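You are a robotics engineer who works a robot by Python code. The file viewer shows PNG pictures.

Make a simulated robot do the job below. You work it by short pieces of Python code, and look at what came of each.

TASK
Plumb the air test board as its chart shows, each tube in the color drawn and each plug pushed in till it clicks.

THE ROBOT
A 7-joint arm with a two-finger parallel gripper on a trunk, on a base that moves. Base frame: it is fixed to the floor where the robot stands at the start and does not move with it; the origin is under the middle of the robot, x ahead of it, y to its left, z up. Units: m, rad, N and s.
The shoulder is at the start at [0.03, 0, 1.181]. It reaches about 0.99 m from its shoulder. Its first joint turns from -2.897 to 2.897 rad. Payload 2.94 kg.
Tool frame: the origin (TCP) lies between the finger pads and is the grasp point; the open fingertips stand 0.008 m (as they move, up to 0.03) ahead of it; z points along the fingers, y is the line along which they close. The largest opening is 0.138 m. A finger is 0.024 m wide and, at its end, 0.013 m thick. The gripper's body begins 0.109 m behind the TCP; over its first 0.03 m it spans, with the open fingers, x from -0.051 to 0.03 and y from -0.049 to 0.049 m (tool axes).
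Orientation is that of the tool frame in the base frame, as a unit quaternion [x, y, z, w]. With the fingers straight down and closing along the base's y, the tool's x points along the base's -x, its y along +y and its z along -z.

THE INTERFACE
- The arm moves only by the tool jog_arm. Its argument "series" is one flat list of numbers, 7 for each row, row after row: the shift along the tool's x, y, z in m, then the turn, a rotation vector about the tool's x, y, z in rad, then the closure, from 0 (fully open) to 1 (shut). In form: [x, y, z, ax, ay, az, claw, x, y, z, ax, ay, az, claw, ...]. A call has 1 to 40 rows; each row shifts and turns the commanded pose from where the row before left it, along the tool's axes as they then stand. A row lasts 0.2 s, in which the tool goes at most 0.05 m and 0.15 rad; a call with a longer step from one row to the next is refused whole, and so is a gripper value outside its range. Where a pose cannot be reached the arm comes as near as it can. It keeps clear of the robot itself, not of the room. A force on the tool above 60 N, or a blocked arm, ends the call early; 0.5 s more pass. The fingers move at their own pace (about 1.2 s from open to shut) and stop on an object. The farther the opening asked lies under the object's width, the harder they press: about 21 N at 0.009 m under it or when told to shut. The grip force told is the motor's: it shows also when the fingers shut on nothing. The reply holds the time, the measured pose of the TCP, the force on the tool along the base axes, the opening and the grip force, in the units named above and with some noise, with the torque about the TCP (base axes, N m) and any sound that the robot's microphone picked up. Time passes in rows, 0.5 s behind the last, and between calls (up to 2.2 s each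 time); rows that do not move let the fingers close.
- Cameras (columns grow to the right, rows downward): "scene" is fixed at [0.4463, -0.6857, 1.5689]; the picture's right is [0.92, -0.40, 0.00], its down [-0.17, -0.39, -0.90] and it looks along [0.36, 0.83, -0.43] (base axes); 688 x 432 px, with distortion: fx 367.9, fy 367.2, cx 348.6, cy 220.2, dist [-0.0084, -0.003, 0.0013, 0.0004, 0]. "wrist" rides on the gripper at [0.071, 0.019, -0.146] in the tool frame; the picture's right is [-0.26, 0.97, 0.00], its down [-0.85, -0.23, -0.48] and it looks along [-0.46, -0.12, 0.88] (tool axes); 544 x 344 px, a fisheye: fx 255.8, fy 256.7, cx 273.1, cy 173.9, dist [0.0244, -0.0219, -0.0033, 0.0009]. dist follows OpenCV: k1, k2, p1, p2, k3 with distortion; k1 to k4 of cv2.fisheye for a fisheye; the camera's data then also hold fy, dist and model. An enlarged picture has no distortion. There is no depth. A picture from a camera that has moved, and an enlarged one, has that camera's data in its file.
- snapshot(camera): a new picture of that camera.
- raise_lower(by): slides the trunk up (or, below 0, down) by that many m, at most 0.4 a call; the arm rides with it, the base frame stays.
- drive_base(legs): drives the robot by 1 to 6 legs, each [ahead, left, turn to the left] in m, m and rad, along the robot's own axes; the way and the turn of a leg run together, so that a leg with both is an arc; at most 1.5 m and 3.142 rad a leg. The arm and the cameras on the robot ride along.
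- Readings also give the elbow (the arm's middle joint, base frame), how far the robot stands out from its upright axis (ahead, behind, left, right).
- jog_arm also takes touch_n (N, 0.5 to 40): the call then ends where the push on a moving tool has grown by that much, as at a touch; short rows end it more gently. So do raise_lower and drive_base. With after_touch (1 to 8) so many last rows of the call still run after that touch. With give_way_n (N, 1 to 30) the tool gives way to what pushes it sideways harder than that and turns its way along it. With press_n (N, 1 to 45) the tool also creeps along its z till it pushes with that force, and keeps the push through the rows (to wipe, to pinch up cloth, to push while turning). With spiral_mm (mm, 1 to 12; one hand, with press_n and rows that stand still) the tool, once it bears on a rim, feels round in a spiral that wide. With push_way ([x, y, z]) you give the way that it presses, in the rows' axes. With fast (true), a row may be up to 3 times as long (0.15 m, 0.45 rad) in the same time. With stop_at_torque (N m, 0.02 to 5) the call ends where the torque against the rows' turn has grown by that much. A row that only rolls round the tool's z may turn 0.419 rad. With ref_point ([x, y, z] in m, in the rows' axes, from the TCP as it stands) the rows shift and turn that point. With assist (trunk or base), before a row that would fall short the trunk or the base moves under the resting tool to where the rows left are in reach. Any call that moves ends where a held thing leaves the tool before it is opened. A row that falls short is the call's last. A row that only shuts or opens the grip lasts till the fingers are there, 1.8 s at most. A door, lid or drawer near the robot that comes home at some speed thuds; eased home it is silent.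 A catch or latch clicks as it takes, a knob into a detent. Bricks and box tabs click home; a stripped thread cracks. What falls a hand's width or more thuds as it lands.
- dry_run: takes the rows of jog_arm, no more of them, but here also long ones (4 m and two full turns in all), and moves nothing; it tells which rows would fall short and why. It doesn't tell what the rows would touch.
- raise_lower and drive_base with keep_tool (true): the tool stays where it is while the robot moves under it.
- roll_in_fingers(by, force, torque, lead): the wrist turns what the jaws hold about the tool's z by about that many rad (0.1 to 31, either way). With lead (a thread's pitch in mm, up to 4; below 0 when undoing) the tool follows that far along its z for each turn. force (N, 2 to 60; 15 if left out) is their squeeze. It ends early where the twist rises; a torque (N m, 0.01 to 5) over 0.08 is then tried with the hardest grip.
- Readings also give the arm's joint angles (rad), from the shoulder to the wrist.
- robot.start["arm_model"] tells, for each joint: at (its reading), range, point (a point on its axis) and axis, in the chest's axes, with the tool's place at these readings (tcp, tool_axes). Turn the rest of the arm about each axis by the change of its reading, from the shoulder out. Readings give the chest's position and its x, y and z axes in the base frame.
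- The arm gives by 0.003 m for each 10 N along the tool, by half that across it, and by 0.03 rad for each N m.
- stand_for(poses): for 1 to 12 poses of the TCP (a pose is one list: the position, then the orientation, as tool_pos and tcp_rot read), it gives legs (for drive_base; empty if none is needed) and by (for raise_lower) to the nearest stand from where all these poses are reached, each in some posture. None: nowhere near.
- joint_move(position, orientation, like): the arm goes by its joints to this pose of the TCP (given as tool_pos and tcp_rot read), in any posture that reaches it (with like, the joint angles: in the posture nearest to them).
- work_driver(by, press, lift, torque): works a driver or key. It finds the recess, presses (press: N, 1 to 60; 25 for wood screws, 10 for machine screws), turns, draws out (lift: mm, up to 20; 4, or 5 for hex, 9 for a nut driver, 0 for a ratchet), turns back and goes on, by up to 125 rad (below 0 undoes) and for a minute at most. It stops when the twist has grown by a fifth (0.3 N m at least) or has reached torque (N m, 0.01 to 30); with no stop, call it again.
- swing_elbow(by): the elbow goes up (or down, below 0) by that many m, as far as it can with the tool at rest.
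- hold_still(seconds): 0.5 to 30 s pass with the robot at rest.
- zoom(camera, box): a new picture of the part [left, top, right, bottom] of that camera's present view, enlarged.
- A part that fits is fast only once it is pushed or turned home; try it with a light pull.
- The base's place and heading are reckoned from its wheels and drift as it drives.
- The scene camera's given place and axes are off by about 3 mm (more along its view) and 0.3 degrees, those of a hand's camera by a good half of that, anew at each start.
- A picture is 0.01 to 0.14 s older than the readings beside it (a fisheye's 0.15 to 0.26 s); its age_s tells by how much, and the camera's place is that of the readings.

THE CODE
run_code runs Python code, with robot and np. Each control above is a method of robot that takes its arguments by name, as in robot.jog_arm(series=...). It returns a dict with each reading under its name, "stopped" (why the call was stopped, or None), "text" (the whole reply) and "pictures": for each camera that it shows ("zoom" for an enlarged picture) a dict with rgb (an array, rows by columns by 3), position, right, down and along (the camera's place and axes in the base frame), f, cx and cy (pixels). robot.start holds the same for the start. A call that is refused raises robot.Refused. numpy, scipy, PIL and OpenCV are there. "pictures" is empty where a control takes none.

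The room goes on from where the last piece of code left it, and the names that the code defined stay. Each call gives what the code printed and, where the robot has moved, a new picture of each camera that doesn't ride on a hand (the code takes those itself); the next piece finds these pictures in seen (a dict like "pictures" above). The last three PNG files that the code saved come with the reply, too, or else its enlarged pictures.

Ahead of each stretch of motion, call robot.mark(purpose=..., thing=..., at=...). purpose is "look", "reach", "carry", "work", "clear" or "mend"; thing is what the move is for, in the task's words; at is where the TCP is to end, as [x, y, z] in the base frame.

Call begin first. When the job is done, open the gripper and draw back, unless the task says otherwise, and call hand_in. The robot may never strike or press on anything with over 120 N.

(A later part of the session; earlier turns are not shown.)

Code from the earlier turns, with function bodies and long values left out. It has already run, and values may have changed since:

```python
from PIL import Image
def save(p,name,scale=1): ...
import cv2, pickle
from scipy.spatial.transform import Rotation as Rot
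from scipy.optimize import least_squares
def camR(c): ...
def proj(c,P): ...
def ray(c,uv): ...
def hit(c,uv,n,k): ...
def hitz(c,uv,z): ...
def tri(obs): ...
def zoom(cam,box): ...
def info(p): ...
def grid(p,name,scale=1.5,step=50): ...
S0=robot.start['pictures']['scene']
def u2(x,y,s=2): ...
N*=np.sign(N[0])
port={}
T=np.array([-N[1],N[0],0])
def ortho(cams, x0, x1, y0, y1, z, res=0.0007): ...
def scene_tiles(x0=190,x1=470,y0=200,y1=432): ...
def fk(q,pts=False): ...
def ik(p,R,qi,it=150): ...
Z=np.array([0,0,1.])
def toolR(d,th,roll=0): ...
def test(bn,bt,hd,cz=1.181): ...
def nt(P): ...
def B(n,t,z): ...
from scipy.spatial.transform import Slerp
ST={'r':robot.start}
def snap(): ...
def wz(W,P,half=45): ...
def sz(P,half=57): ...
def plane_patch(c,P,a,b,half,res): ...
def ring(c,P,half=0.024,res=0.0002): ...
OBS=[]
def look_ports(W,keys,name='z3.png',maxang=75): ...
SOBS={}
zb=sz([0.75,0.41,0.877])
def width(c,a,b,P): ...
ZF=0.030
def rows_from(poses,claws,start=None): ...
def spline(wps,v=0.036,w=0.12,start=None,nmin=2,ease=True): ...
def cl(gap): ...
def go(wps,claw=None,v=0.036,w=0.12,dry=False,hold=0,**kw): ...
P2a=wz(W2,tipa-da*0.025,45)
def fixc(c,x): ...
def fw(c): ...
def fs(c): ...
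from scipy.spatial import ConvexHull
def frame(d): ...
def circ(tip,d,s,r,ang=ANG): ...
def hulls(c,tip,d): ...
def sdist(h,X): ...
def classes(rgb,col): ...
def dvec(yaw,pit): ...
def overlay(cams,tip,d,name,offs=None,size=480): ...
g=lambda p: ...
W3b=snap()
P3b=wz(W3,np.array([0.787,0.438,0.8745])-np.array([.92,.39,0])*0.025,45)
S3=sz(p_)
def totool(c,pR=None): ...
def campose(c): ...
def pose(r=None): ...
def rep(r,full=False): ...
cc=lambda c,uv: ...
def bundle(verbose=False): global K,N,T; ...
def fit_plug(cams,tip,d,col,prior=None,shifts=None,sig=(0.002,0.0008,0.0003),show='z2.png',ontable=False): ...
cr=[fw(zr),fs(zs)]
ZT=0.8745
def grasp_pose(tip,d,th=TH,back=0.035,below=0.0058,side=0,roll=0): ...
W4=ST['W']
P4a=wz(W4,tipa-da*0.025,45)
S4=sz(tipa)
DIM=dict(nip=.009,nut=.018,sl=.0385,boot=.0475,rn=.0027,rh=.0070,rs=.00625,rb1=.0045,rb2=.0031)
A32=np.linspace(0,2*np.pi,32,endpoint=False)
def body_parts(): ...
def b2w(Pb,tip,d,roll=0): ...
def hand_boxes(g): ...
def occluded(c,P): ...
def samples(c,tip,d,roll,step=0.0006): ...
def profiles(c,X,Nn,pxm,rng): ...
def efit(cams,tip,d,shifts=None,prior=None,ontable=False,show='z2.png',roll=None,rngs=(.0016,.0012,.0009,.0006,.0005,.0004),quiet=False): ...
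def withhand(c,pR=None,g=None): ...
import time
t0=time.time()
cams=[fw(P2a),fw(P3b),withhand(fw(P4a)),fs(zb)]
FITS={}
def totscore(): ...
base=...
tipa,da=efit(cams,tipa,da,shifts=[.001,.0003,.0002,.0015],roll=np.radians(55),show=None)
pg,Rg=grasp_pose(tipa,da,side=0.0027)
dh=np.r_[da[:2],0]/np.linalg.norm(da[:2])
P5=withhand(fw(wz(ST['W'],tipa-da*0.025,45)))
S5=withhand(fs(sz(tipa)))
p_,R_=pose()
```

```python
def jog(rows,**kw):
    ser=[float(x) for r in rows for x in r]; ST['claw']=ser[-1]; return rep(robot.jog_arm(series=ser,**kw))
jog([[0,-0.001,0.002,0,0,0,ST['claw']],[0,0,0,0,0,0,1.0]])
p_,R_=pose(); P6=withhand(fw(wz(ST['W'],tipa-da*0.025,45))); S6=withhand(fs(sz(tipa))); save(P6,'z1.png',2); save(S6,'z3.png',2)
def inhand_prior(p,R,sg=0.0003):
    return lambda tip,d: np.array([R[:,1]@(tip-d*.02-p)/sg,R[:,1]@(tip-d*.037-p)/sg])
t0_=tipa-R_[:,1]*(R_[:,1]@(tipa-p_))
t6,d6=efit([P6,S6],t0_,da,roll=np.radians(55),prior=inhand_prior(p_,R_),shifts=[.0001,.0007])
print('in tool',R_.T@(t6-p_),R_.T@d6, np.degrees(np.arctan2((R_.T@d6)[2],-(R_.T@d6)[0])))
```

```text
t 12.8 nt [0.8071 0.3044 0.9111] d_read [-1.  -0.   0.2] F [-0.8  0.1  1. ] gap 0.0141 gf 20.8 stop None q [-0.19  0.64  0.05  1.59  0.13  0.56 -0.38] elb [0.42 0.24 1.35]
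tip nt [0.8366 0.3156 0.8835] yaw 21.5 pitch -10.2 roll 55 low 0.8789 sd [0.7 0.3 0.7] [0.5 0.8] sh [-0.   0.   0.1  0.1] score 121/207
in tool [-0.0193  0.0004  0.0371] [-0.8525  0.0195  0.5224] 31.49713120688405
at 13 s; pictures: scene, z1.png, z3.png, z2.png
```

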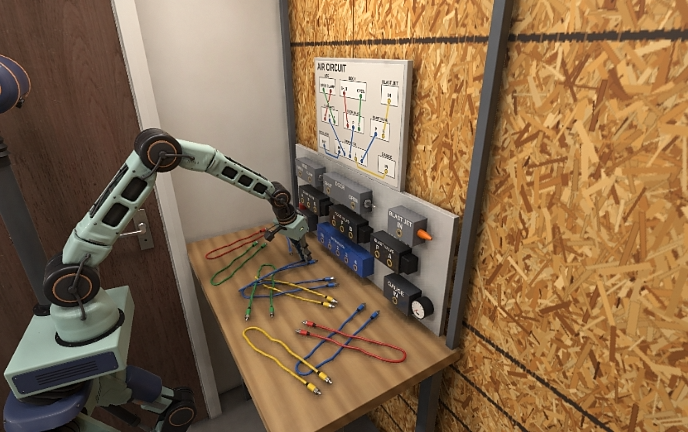

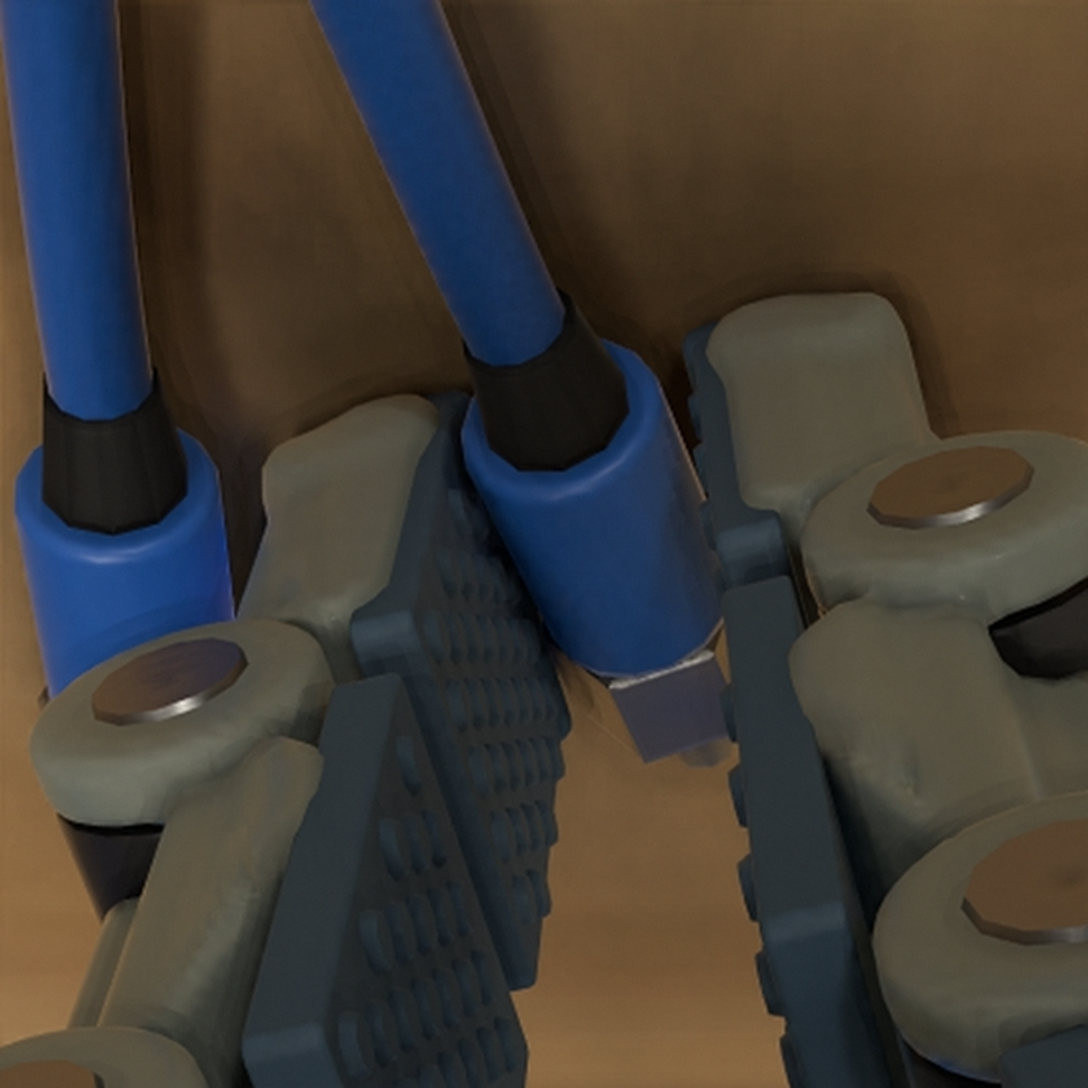

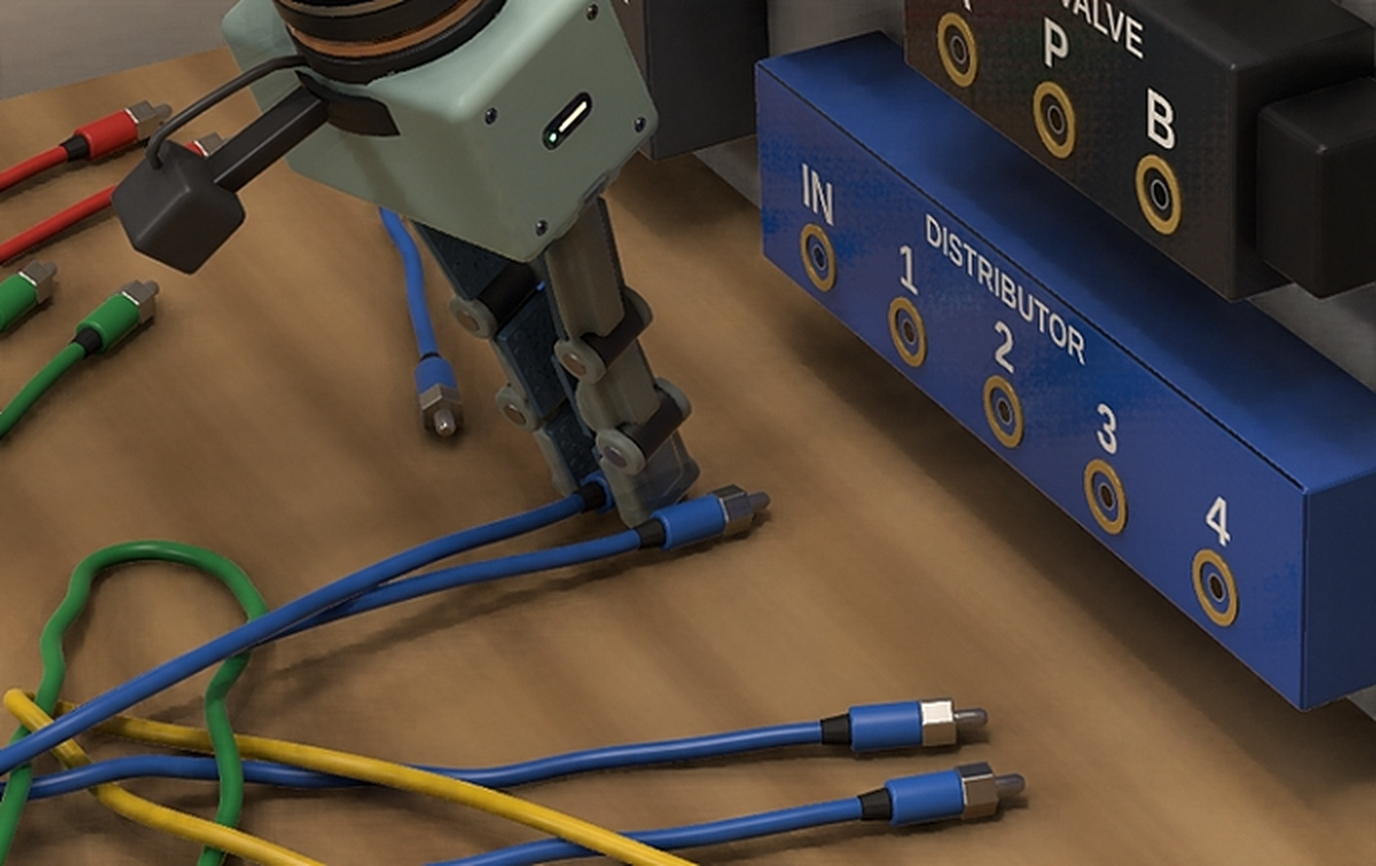

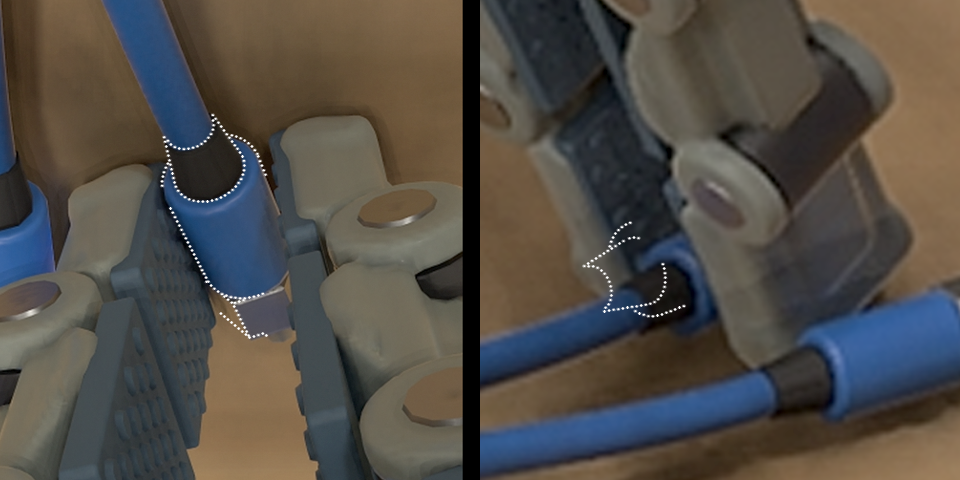

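```python
HELD={}
def held_prior(p,R,tt,dt,sp=0.0006,sa=0.03):
    def f(tip,d):
        m=R.T@(tip-d*.028-p); m0=tt-dt*.028; dl=R.T@d
        return np.array([m[1]/0.0005,dl[1]/0.03,(m[0]-m0[0])/sp,(m[2]-m0[2])/sp,(np.arctan2(dl[2],-dl[0])-np.arctan2(dt[2],-dt[0]))/sa])
    return f
def set_held(tip,d,p,R):
    HELD['t']=R.T@(tip-p); HELD['d']=R.T@d; dl=HELD['d']; print('held tip',(HELD['t']*1000).round(1),'ang %.1f side %.1f'%(np.degrees(np.arctan2(dl[2],-dl[0])),np.degrees(dl[1])))
def fit_held(roll=None,scene=False,sp=0.0006,sa=0.03,show='z2.png',rngs=(.0016,.0012,.0009,.0006,.0005,.0004)):
    p,R=pose(); tip=p+R@HELD['t']; d=R@HELD['d']; cs=[withhand(fw(wz(ST['W'],tip-d*.025,45)),(p,R))]
    if scene: cs.append(withhand(fs(sz(tip)),(p,R)))
    tip,d=efit(cs,tip,d,roll=roll,prior=held_prior(p,R,HELD['t'],HELD['d'],sp,sa),shifts=[.00005,.0006][:len(cs)],show=show,rngs=rngs); set_held(tip,d,p,R); return cs
set_held(tipa,da,p_,R_); HELD['t'][1]=0; HELD['d'][1]=0
fit_held(roll=np.radians(55),scene=True,show='z1.png')
def port_pose(k,stand,roll=0,off=(0,0)):
    dl=HELD['d']/np.linalg.norm(HELD['d']); y=np.array([0,1.,0]); y=y-dl*(y@dl); y/=np.linalg.norm(y)
    R=Rot.from_rotvec(N*roll).as_matrix()@np.c_[N,T,Z]@np.c_[dl,y,np.cross(dl,y)].T
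    return port[k]-N*stand+T*off[0]+Z*off[1]-R@HELD['t'],R
pi_,Ri=port_pose('RO',0.018)
p_,R_=pose(); mid=Slerp([0,1],Rot.from_matrix([R_,Ri]))
wp=[(p_+Z*0.03+T*0.005,R_),(p_*0.3+pi_*0.7+Z*0.018-N*0.012,mid(0.8).as_matrix()),(pi_,Ri)]
go(wp,dry=True)
robot.mark(purpose='carry',thing='blue tube plug to REGULATOR OUT',at=list(pi_))
go(wp,v=0.025,hold=2)
save(ST['W'],'z1.png',2); look_ports(ST['W'],port.keys())
cs=fit_held(scene=True)
```

```text
held tip [-21.5  -4.8  40.9] ang 29.8 side 0.1
tip nt [0.8401 0.3164 0.8807] yaw 21.9 pitch -8.6 roll 56 low 0.8758 sd [0.4 0.2 0.4] [0.7 0.7] sh [-0.   0.   0.3  0.4] score 116/167
held tip [-21.6  -0.1  41.1] ang 29.9 side 1.5
9 every row is in reach
t 15.6 nt [0.8349 0.4963 0.9543] d_read [0.5 0.2 1. ] F [-0.5 -0.4 -0.9] gap 0.0141 gf 20.8 stop None q [-0.83  0.75 -0.33  1.34 -0.04  0.61  0.54] elb [0.39 0.39 1.32]
   > mean force: [-0.06, -0.26, -0.1]
RO [0.8949 0.4934 0.9282] r 0.0112 sc 0.50 n 46
DA [0.8949 0.2282 1.0357] r 0.0110 sc 0.88 n 90
DP [0.8949 0.1754 1.0357] r 0.0107 sc 0.82 n 90
DB [0.8949 0.122  1.0355] r 0.0108 sc 0.82 n 90
MI [0.8949 0.3187 0.9282] r 0.0107 sc 0.90 n 90
M1 [0.8949 0.2623 0.9282] r 0.0106 sc 0.89 n 90
M2 [0.8949 0.2061 0.9283] r 0.0106 sc 0.86 n 90
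M3 [0.8949 0.1496 0.9281] r 0.0105 sc 0.83 n 90
BP [ 0.8949 -0.0216  1.0356] r 0.0112 sc 0.75 n 82
tip nt [0.8741 0.4953 0.9303] yaw 0.1 pitch 1.1 roll 50 low 0.9234 sd [0.4 0.2 0.3] [0.6 0.6] sh [-0.   0.  -0.  -0.2] score 112/207
held tip [-21.8  -0.2  40.4] ang 29.1 side 1.4
at 16 s; pictures: scene, z1.png, z3.png, z2.png
```

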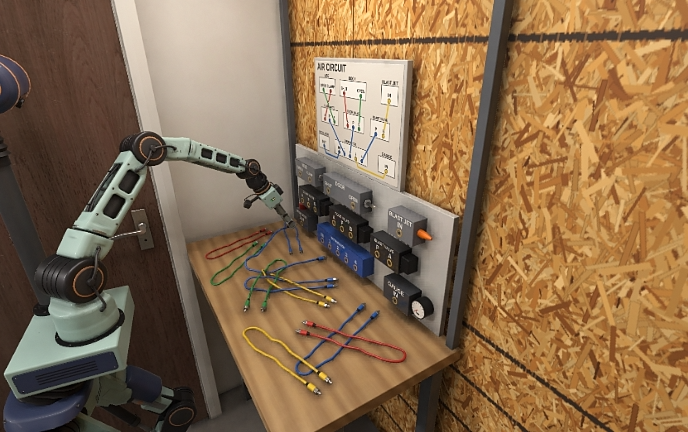

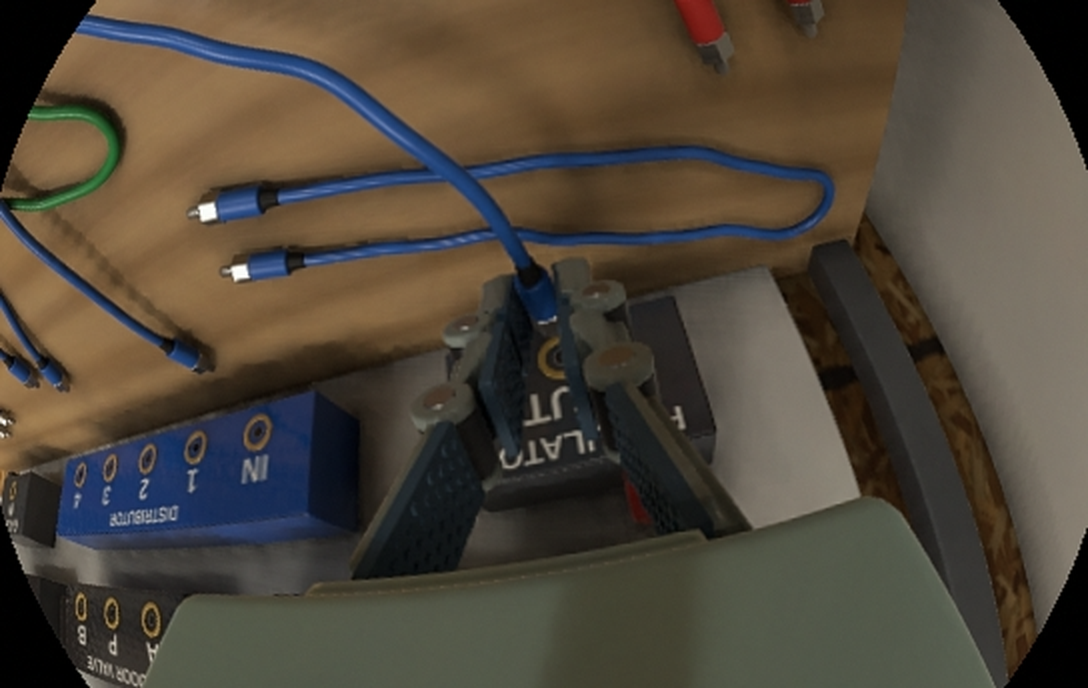

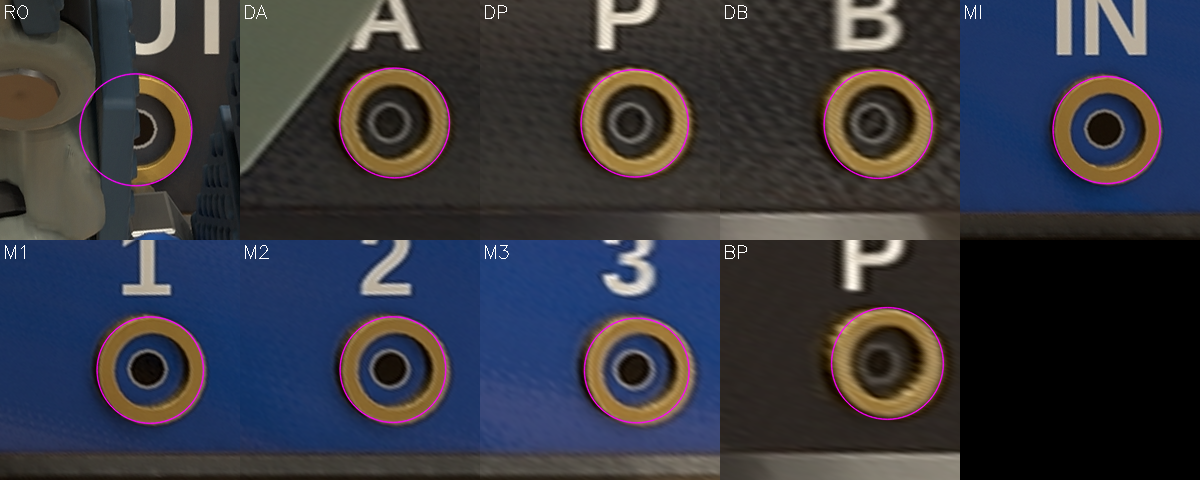

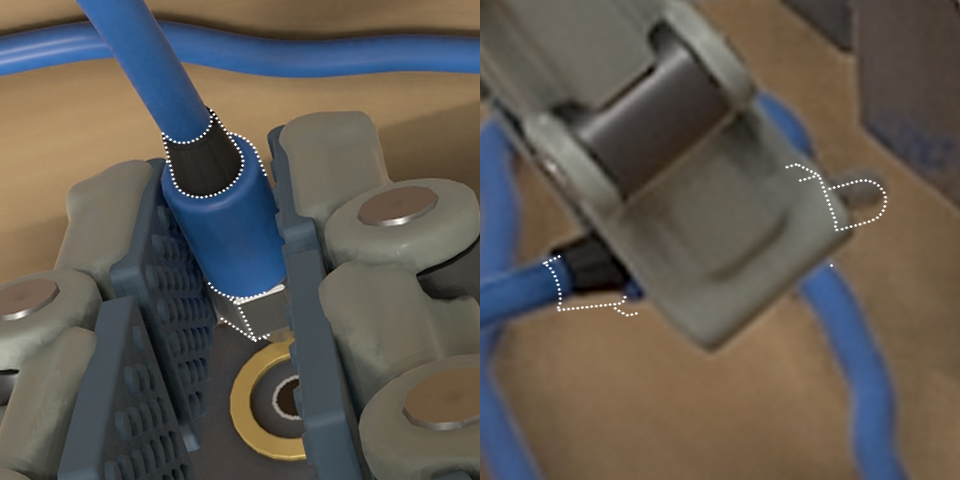

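```python
OBS[:]=[o for o in OBS if o[3]>=80 or (o[0]=='RO' and o[3]>40)]
bundle(True)
cs=fit_held(scene=True,rngs=(.003,.002,.0012,.0009,.0006,.0005,.0004))
p_,R_=pose(); print('tip',nt(p_+R_@HELD['t']),'port',nt(port['RO']))
z=fs(sz(port['RO']-N*0.02,30)); save(z,'z1.png',2)
save(sz([0.65,0.35,0.88],70),'z3.png',2)
```

```text
head 8.52 K 0.8920 rows [0.9323 1.0375 1.1428] sd [0.0019 0.0013 0.0011 0.0011 0.0012] 
w [-0.0006  0.0006 -0.0022  0.0012  0.0028 -0.0013] [0.0004 0.0006 0.0015 0.0014 0.0016 0.0012] 
s [-0.0003  0.0007  0.0075  0.0066 -0.0025  0.0012] cost 31.5 218 rms 0.0001 0.0001 V [0.0005 0.0005 0.0006 0.0016 0.0004 0.0008]
[[ 0.3668  0.594   0.4014 -1.1742 -0.4444  0.4539]
 [-1.0219 -0.9004 -0.1014  3.2099 -0.5512 -0.3392]
 [-0.1208  0.0303 -1.1858 -1.2774  0.384   1.3605]
 [-0.1676 -0.3778 -0.5204  0.2971 -0.1266  0.6185]
 [ 0.4579  0.3802  0.447  -0.1851  0.5808 -1.0264]]
[[ 0.012  -0.0119  0.029 ]
 [ 0.0123  0.0121  0.029 ]
 [-0.012  -0.012   0.029 ]]
{'VO': 0.4807, 'VC': 0.4001, 'DS': 0.2646, 'DO': 0.1138, 'CA': 0.4728, 'CP': 0.4205, 'CB': 0.3679, 'RO': 0.491, 'DA': 0.2318, 'DP': 0.1797, 'DB': 0.1275, 'MI': 0.3201, 'M1': 0.2649, 'M2': 0.2097, 'M3': 0.1545, 'M4': 0.0993, 'BP': -0.0131, 'BA': -0.0692, 'JI': -0.102, 'GI': -0.1013}
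tip nt [0.8759 0.492  0.9307] yaw 0.1 pitch 1.5 roll 50 low 0.9235 sd [0.4 0.2 0.3] [0.5 0.6] sh [-0.   0.  -0.  -0.1] score 111/210
held tip [-21.8   0.1  40. ] ang 28.7 side 1.7
tip [0.8759 0.492  0.9307] port [0.892  0.491  0.9323]
at 16 s; pictures: z2.png, z1.png, z3.png
```

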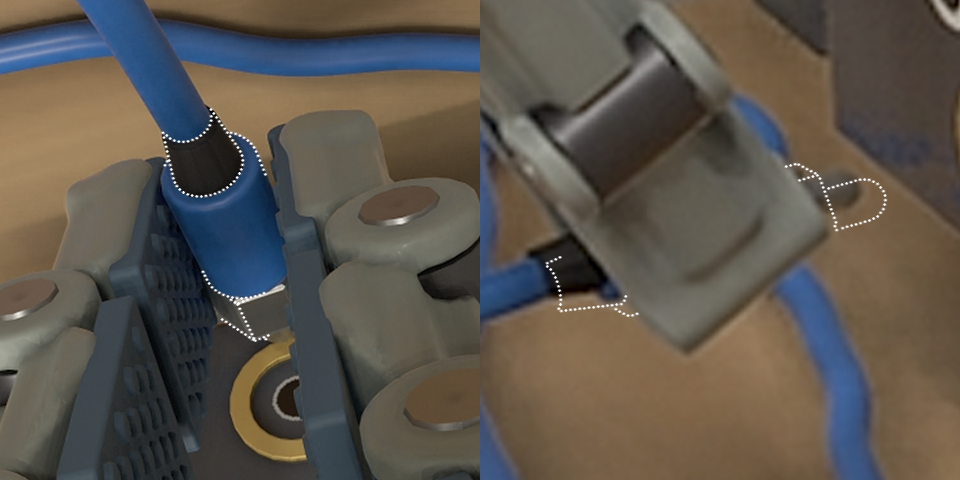

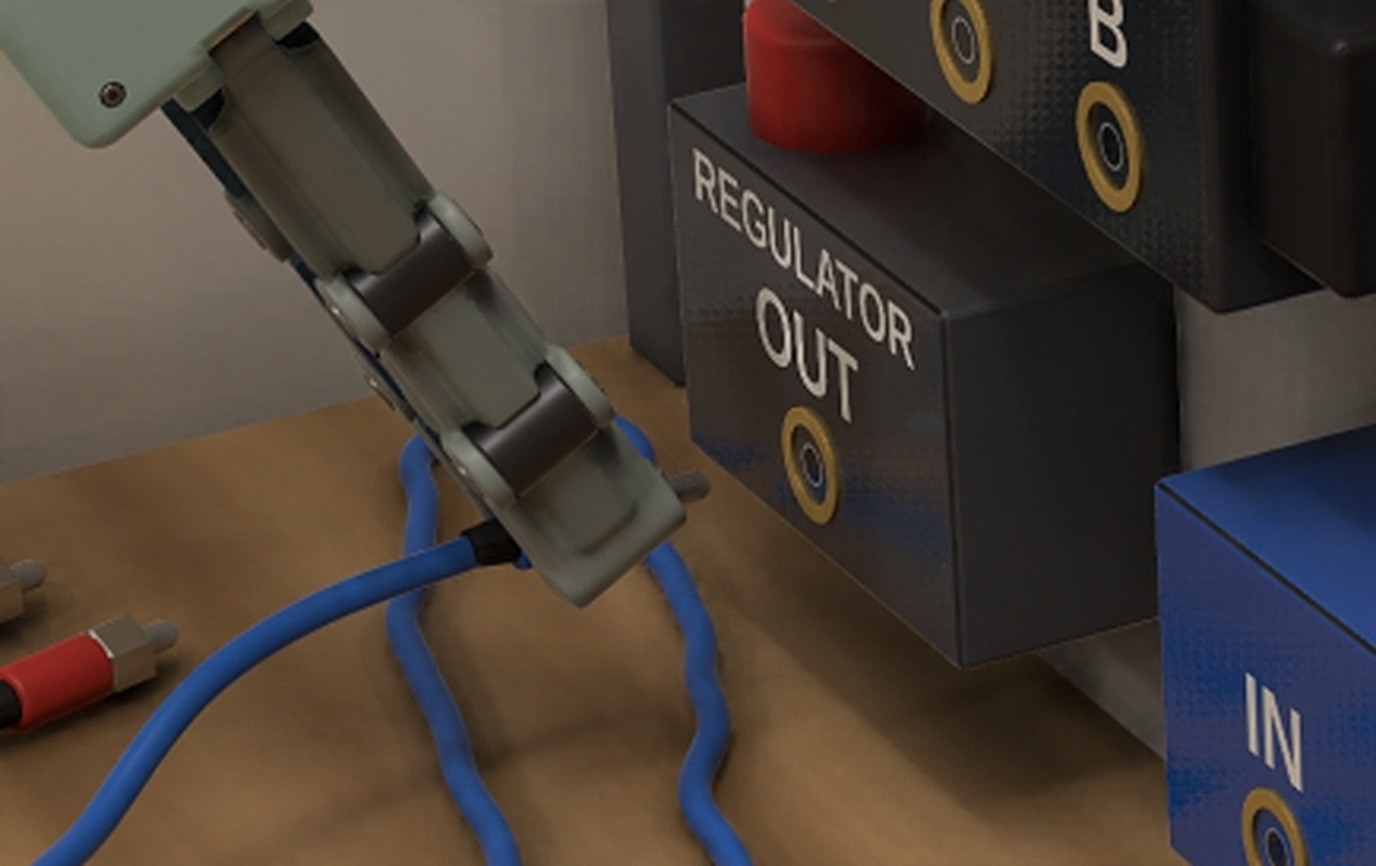

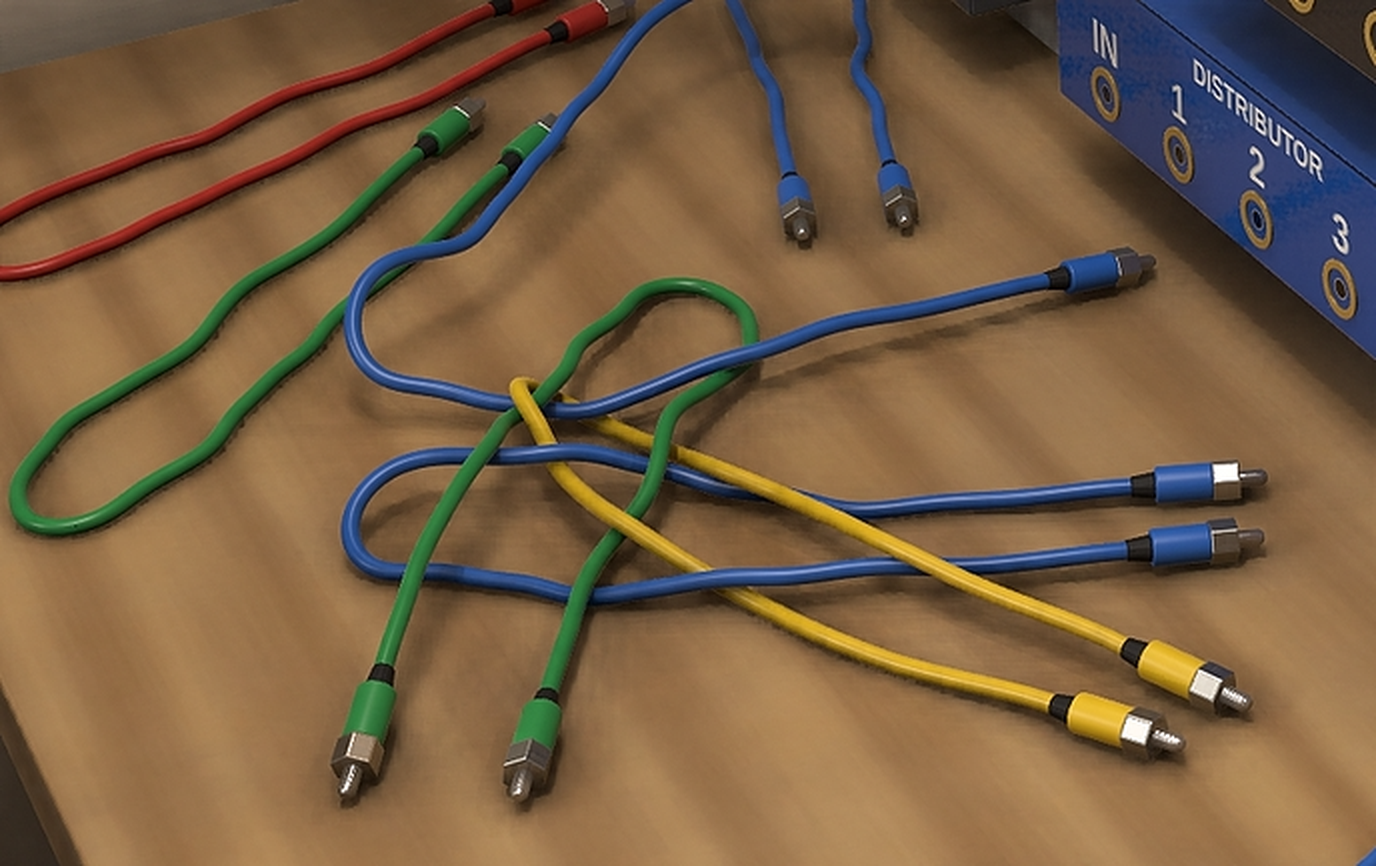

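```python
S7=sz(p_+R_@[0,0,-0.08]); save(S7,'z1.png',2)
raw=lambda c:c
views=[('S3',fs(S3),campose(W3b),(-2.1,.4,0),[(558,303),(664,187),(480,200),(590,81)]),
('S4',fs(S4),campose(W4),(-2.6,.5,0),[(556,138),(657,40),(509,20),None]),
('S5',S5,P5['hand'][:2],(-1.3,-.2,-.3),[(538,222),(635,119),(486,110),(587,7)]),
('S6',S6,P6['hand'][:2],(-1,0,.2),[(542,228),(640,124),(491,116),(592,12)])]
# bring all to the present scene calibration
def recal(c,base): c=dict(c); f=fs(base); c.update({k:f[k] for k in('position','right','down','along')}); return c
def blob(c,uv):
    im=np.asarray(c['rgb']).astype(float).mean(2); u,v=int(round(uv[0])),int(round(uv[1])); v0=max(0,v-6); sub=im[v0:v+7,u-6:u+7]; bg=np.median(np.r_[sub[-1],sub[:,0],sub[:,-1]]); w=np.clip(bg*0.8-sub,0,bg*0.25); yy,xx=np.mgrid[v0:v+7,u-6:u+7]
    return (w*xx).sum()/w.sum(),(w*yy).sum()/w.sum()
SCREW=[]
for nm,c,(p,R),dr,uvs in views:
    c=recal(c,S0); SCREW.append((nm,c,p,R,np.array(dr)/1000,[None if a is None else blob(c,u2(*a)) for a in uvs]))
def showscrews():
    for lam in(0,1):
        for nm,c,p,R,dr,uvs in SCREW:
            ct=totool(recal(c,S0),(p+lam*dr,R)); print(lam,nm,[None if a is None else (hit(ct,a,[0,1,0],-0.049)*1000).round(1)[[0,2]].tolist() for a in uvs])
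showscrews()
```

```text
0 S3 [[22.7, -122.6], [-19.4, -122.6], [22.6, -164.7], [-19.4, -164.7]]
0 S4 [[23.2, -123.7], [-18.9, -123.2], [23.1, -165.8], None]
0 S5 [[23.2, -120.9], [-18.7, -121.6], [23.3, -163.7], [-18.6, -163.6]]
0 S6 [[21.8, -120.7], [-20.4, -120.4], [22.0, -163.4], [-20.2, -163.5]]
1 S3 [[20.7, -120.7], [-21.4, -120.7], [20.7, -162.8], [-21.4, -162.8]]
1 S4 [[20.1, -121.4], [-22.0, -120.9], [20.1, -163.6], None]
1 S5 [[21.6, -120.3], [-20.2, -120.9], [21.8, -163.1], [-20.2, -163.0]]
1 S6 [[20.8, -119.7], [-21.4, -119.5], [21.0, -162.5], [-21.2, -162.5]]
at 16 s; pictures: z1.png
```

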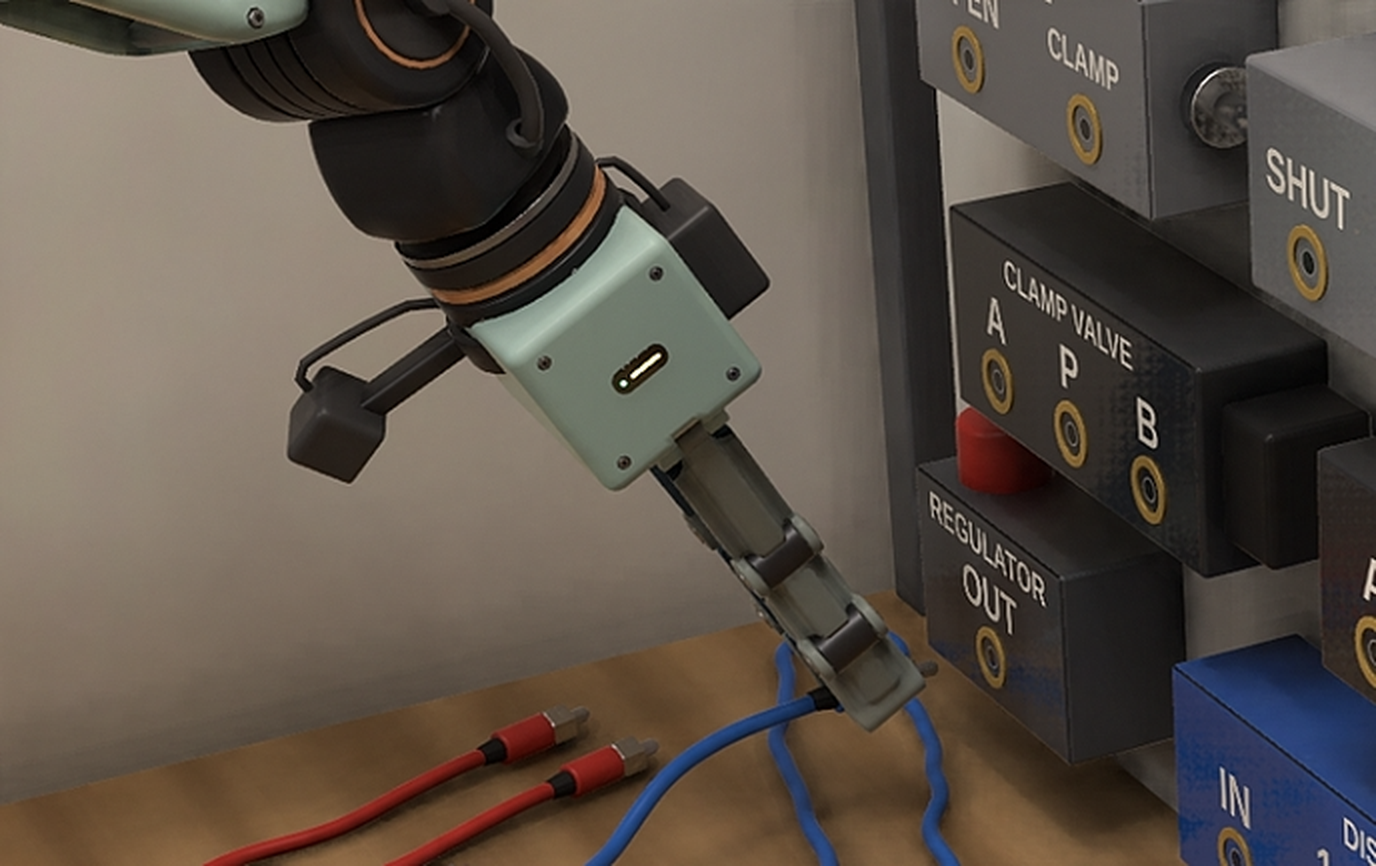

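```python
SCREW.append(('S7',S7,p_,R_,np.array([.5,.2,1.0])/1000,[blob(S7,u2(*a)) for a in [(624,463),(733,373),(544,362),(656,273)]]))
showscrews()
for lam in (0,1):
    ct=totool(fs(S7),(p_+lam*np.array([.5,.2,1.0])/1000,R_))
    print(lam,'tip',hit(ct,u2(938,667),[0,1,0],0)*1000,'finger corners',hit(ct,u2(871,733),[0,1,0],-0.019)*1000,hit(ct,u2(927,686),[0,1,0],-0.019)*1000)
print(ST['r']['text'])
```

```text
0 S3 [[22.7, -122.6], [-19.4, -122.6], [22.6, -164.7], [-19.4, -164.7]]
0 S4 [[23.2, -123.7], [-18.9, -123.2], [23.1, -165.8], None]
0 S5 [[23.2, -120.9], [-18.7, -121.6], [23.3, -163.7], [-18.6, -163.6]]
0 S6 [[21.8, -120.7], [-20.4, -120.4], [22.0, -163.4], [-20.2, -163.5]]
0 S7 [[20.9, -122.1], [-21.1, -122.3], [20.9, -164.4], [-21.1, -164.4]]
1 S3 [[20.7, -120.7], [-21.4, -120.7], [20.7, -162.8], [-21.4, -162.8]]
1 S4 [[20.1, -121.4], [-22.0, -120.9], [20.1, -163.6], None]
1 S5 [[21.6, -120.3], [-20.2, -120.9], [21.8, -163.1], [-20.2, -163.0]]
1 S6 [[20.8, -119.7], [-21.4, -119.5], [21.0, -162.5], [-21.2, -162.5]]
1 S7 [[21.8, -121.4], [-20.1, -121.6], [21.8, -163.7], [-20.2, -163.8]]
0 tip [-20.3059   0.      36.5137] finger corners [ 11.6766 -19.      27.237 ] [-12.0227 -19.      27.1817]
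1 tip [-19.3662   0.      37.208 ] finger corners [ 12.6198 -19.      27.9316] [-11.0823 -19.      27.8763]
time: 15.6
tool_pos: [0.7552, 0.6116, 0.9553]
tcp_rot: [-0.059, 0.963, 0.019, 0.26]
ft_force: [-0.4, -0.5, -0.9]
mean force: [-0.06, -0.26, -0.1]
moment: [-0.01, -0.04, 0.03]
finger_gap: 0.0141
finger_force: 20.8
joint angles: [-0.826, 0.749, -0.326, 1.344, -0.042, 0.607, 0.539]
elbow: [0.3334, 0.4396, 1.3238]
joints allow a turn about the tool's z of: [3.142, -4.014]
trunk travel left (down, up): [-0.301, 0.152]
robot x, y, heading: [0.1039, 0.2518, -0.005]
stands out: [0.67, 0.283, 0.405, 0.283]
chest position: [0.1101, 0.2512, 1.0816]
chest axes: [[1.0, -0.004, 0.0001], [0.004, 1.0, 0.0001], [-0.0001, -0.0001, 1.0]]
at 16 s; pictures: none, as the robot has not moved
```

```python
for k in DIM: DIM[k]/=1.008
ZT=0.876
def shift_search(c,tip,d,roll=0,rng=0.006,skip=('nut',),sg=0.004):
    Sb,Nn,NM,pxm=samples(c,tip,d,roll,0.0005); ok=~np.isin(NM,skip); Sb,Nn,NM=Sb[ok],Nn[ok],NM[ok]
    if len(Sb)<8: return np.zeros(2),0
    X=proj(c,b2w(Sb,tip,d,roll)); im=np.sqrt(cv2.GaussianBlur(np.asarray(c['rgb']).astype(np.float32),(0,0),max(.8,.0003*pxm))+4)
    gx=cv2.Sobel(im,cv2.CV_32F,1,0)/4; gy=cv2.Sobel(im,cv2.CV_32F,0,1)/4; s=np.arange(-rng,rng,0.0002)*pxm; D=np.stack(np.meshgrid(s,s),-1).reshape(-1,2)
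    U=(X[None]+D[:,None]).astype(np.float32); f=lambda a:cv2.remap(a,U[...,0],U[...,1],cv2.INTER_LINEAR)
    GX,GY=f(gx),f(gy); nr=lambda G:np.sqrt(G.mean(2)**2*1.5+((G-G.mean(2,keepdims=True))**2).sum(2)*4)
    gn=nr(GX*Nn[None,:,0,None]+GY*Nn[None,:,1,None]); gt=nr(-GX*Nn[None,:,1,None]+GY*Nn[None,:,0,None])
    sc=np.tanh(np.maximum(gn-gt*0.7,0)/0.7).mean(1)*np.exp(-0.15*(D**2).sum(1)/(sg*pxm)**2); i=sc.argmax(); return D[i],sc[i]
def shifted(c,s): c=dict(c); c['cx']+=s[0]; c['cy']+=s[1]; return c
def ring_any(c,k):
    o=ring(c,port[k]); return o
def rel(k,scene=True,name='z2.png'):
    p,R=pose(); tip=p+R@HELD['t']; d=R@HELD['d']
    w=withhand(fw(wz(ST['W'],(tip-d*.03)*.6+port[k]*.4,45)),(p,R)); cs=[w]; sh=[.00005]
    if scene:
        s=withhand(fs(sz(tip,45)),(p,R)); s0,q=shift_search(s,tip,d); s2=shifted(s,s0); cs.append(s2); sh.append(.003); print('scene lock',s0.round(1),round(q,2))
    tip,d=efit(cs,tip,d,roll=HELD.get('roll'),prior=held_prior(p,R,HELD['t'],HELD['d'],0.0008,0.03),shifts=sh,show=name,rngs=(.001,.0008,.0006,.0005,.0004)); x,D,e=ST['fit']; HELD['roll']=x[5]; set_held(tip,d,p,R)
    ow=ring(w,port[k]); out={}
    if ow is not None:
        out['w']=nt(tip-ow['P']); print('wrist only: tip-port',(out['w']*1000).round(1),'ring r %.4f n %d'%(ow['r'],ow['n']),'port off',(nt(ow['P']-port[k])*1000).round(1)); ims=[ow['im']]
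        if scene:
            uvs=proj(s2,tip)[0]+x[8:10]*D[1][5]; Pt,e1=tri([(w,proj(w,tip)[0]),(s,uvs)]); c0,uv0=SOBS[k]; Pp,e2=tri([(w,ow['uv']),(fs(c0),uv0)])
            out['s']=nt(Pt-Pp); print('two views: tip-port',(out['s']*1000).round(1),e1,e2,'tip moved',(nt(Pt-tip)*1000).round(1),'port moved',(nt(Pp-port[k])*1000).round(1))
        Image.fromarray(cv2.resize(ow['im'],None,fx=1.5,fy=1.5)).save('z3.png')
    out['d']=nt(d); return out
o=rel('RO'); print(o)
```

```text
scene lock [-5.  -3.1] 0.83
tip nt [0.8755 0.492  0.931 ] yaw 0.1 pitch 1.8 roll -5 low 0.9236 sd [0.6 0.1 0.4] [0.4 0.4] sh [-0.   0.   0.5 -0.1] score 148/210
held tip [-21.6   0.1  39.5] ang 28.3 side 1.7
wrist only: tip-port [-16.5   1.5  -0.7] ring r 0.0110 n 46 port off [ 0.  -0.5 -0.5]
two views: tip-port [-18.4   1.7   0.6] [0.0004, 0.0004] [0.0004, 0.0004] tip moved [-2.2  0.4  1.9] port moved [-0.3 -0.3  0.1]
{'w': array([-0.0165,  0.0015, -0.0007]), 's': array([-0.0184,  0.0017,  0.0006]), 'd': array([0.9995, 0.002 , 0.0319])}
at 16 s; pictures: z2.png, z3.png
```

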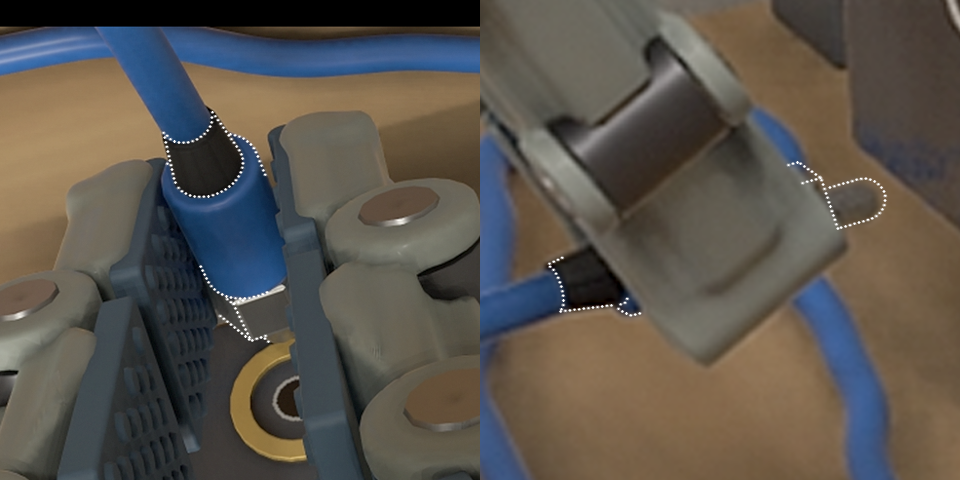

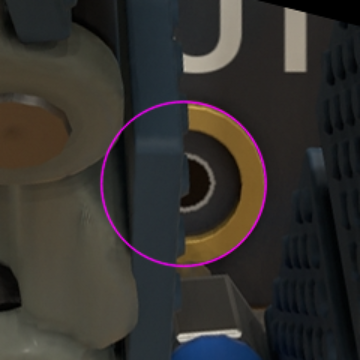

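```python
def advance(off,dl,depth,touch,v=0.004,pre=0.005,hold=1,**kw):
    # off: tip-port (n,t,z); dl: plug direction (n,t,z); depth: how far the tip is to go behind the port's plane
    p,R=pose(); tip=p+R@HELD['t']; d=B(*dl); d/=np.linalg.norm(d); ax=np.cross(d,N); R2=Rot.from_rotvec(ax).as_matrix()@R
    P0=tip-B(*off); wp=[]
    if -off[0]>pre+0.003: wp.append((P0-N*pre-R2@HELD['t'],R2))
    wp.append((P0+N*depth-R2@HELD['t'],R2)); ST['P0']=P0
    r=go(wp,v=v,touch_n=touch,hold=hold,**kw); p,R=pose(); print('tip-port',(nt(p+R@HELD['t']-P0)*1000).round(1),'moment',nt(np.array(r['moment']))); return r
robot.mark(purpose='work',thing='blue tube plug into REGULATOR OUT',at=list(port_pose('RO',-0.01)[0]))
r=advance((-0.0184,0.002,0.0005),o['d'],0.0105,4)
save(wz(ST['W'],port['RO']-N*0.015,45),'z1.png',1.5); save(sz(port['RO']-N*0.02,30),'z2.png',1.5)
```

```text
t 18.2 nt [0.8601 0.4904 0.9552] d_read [0.8 1.  0.5] F [ 2.6  0.5 -0.1] gap 0.0141 gf 21.1 stop stopped in row 9: the force on the tool changed by as much as was asked; the commanded pose now lies on the row's line, as far along as the tool got q [-0.76  0.82 -0.29  1.2  -0.02  0.7   0.49] elb [0.42 0.38 1.3 ]
   > stopped in row 9: the force on the tool changed by as much as was asked; the commanded pose now lies on the row's line, as far along as the tool got
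tip-port [ 4.  -0.4  0.2] moment [-0.0074 -0.0494  0.06  ]
at 18 s; pictures: scene, z1.png, z2.png
```

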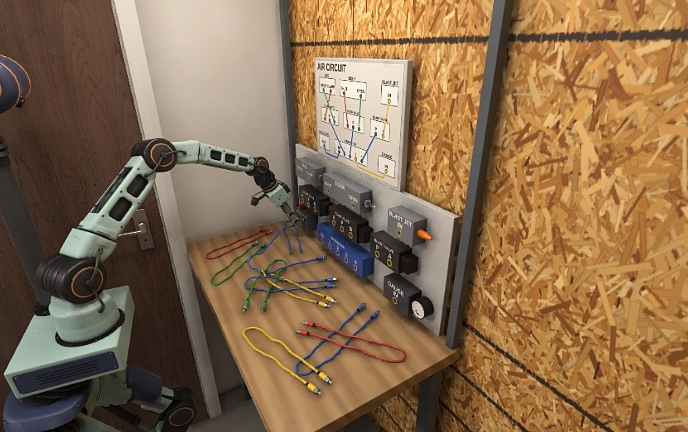

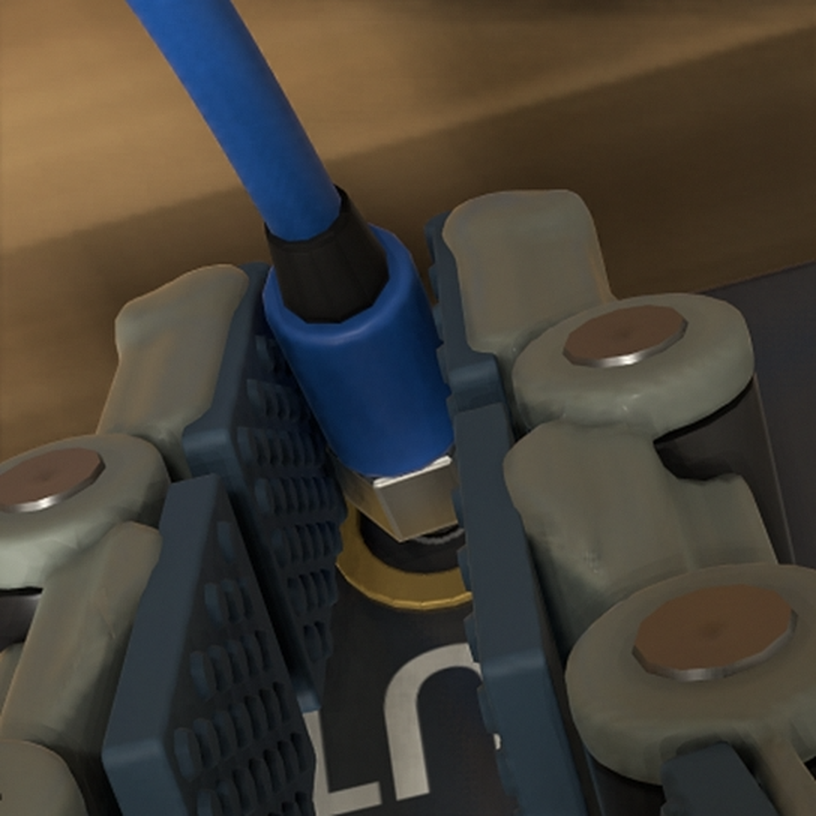

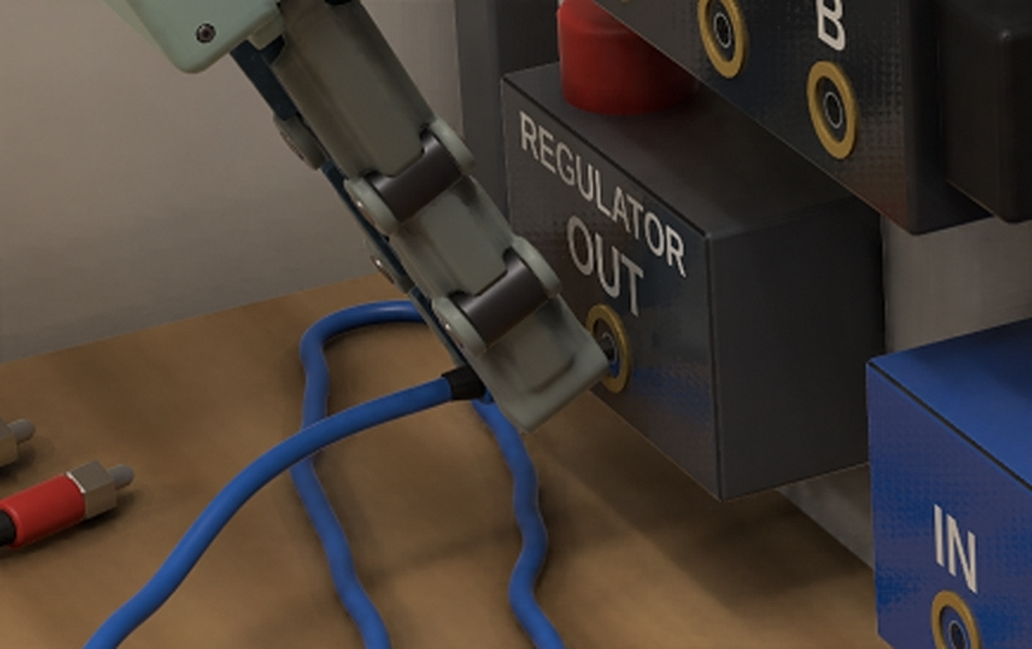

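```python
def push(dist,touch,step=0.002,hold=2,lat=(0,0),**kw):
    p,R=pose(); n=max(1,int(round(abs(dist)/step))); s=R.T@(N*dist+T*lat[0]+Z*lat[1])/n
    r=jog([[*s,0,0,0,ST['claw']]]*n+[[0,0,0,0,0,0,ST['claw']]]*hold,touch_n=touch,**kw); p,R=pose(); print('tip-port',(nt(p+R@HELD['t']-ST['P0'])*1000).round(1),'moment',nt(np.array(r['moment']))); return r
r=push(0.010,20)
save(wz(ST['W'],port['RO']-N*0.015,45),'z1.png',1.5); save(sz(port['RO']-N*0.02,30),'z2.png',1.5)
```

```text
t 20.0 nt [0.8627 0.4897 0.957 ] d_read [-0.5  2.3 -0.2] F [-13.3   0.1   1.4] gap 0.0141 gf 20.7 stop None q [-0.74  0.84 -0.28  1.15 -0.01  0.74  0.48] elb [0.42 0.38 1.3 ]
   > mean force: [-12.99, -2.82, 0.54]
tip-port [ 6.2 -1.1  1.4] moment [-0.0421  0.2591  0.01  ]
at 20 s; pictures: scene, z1.png, z2.png
```

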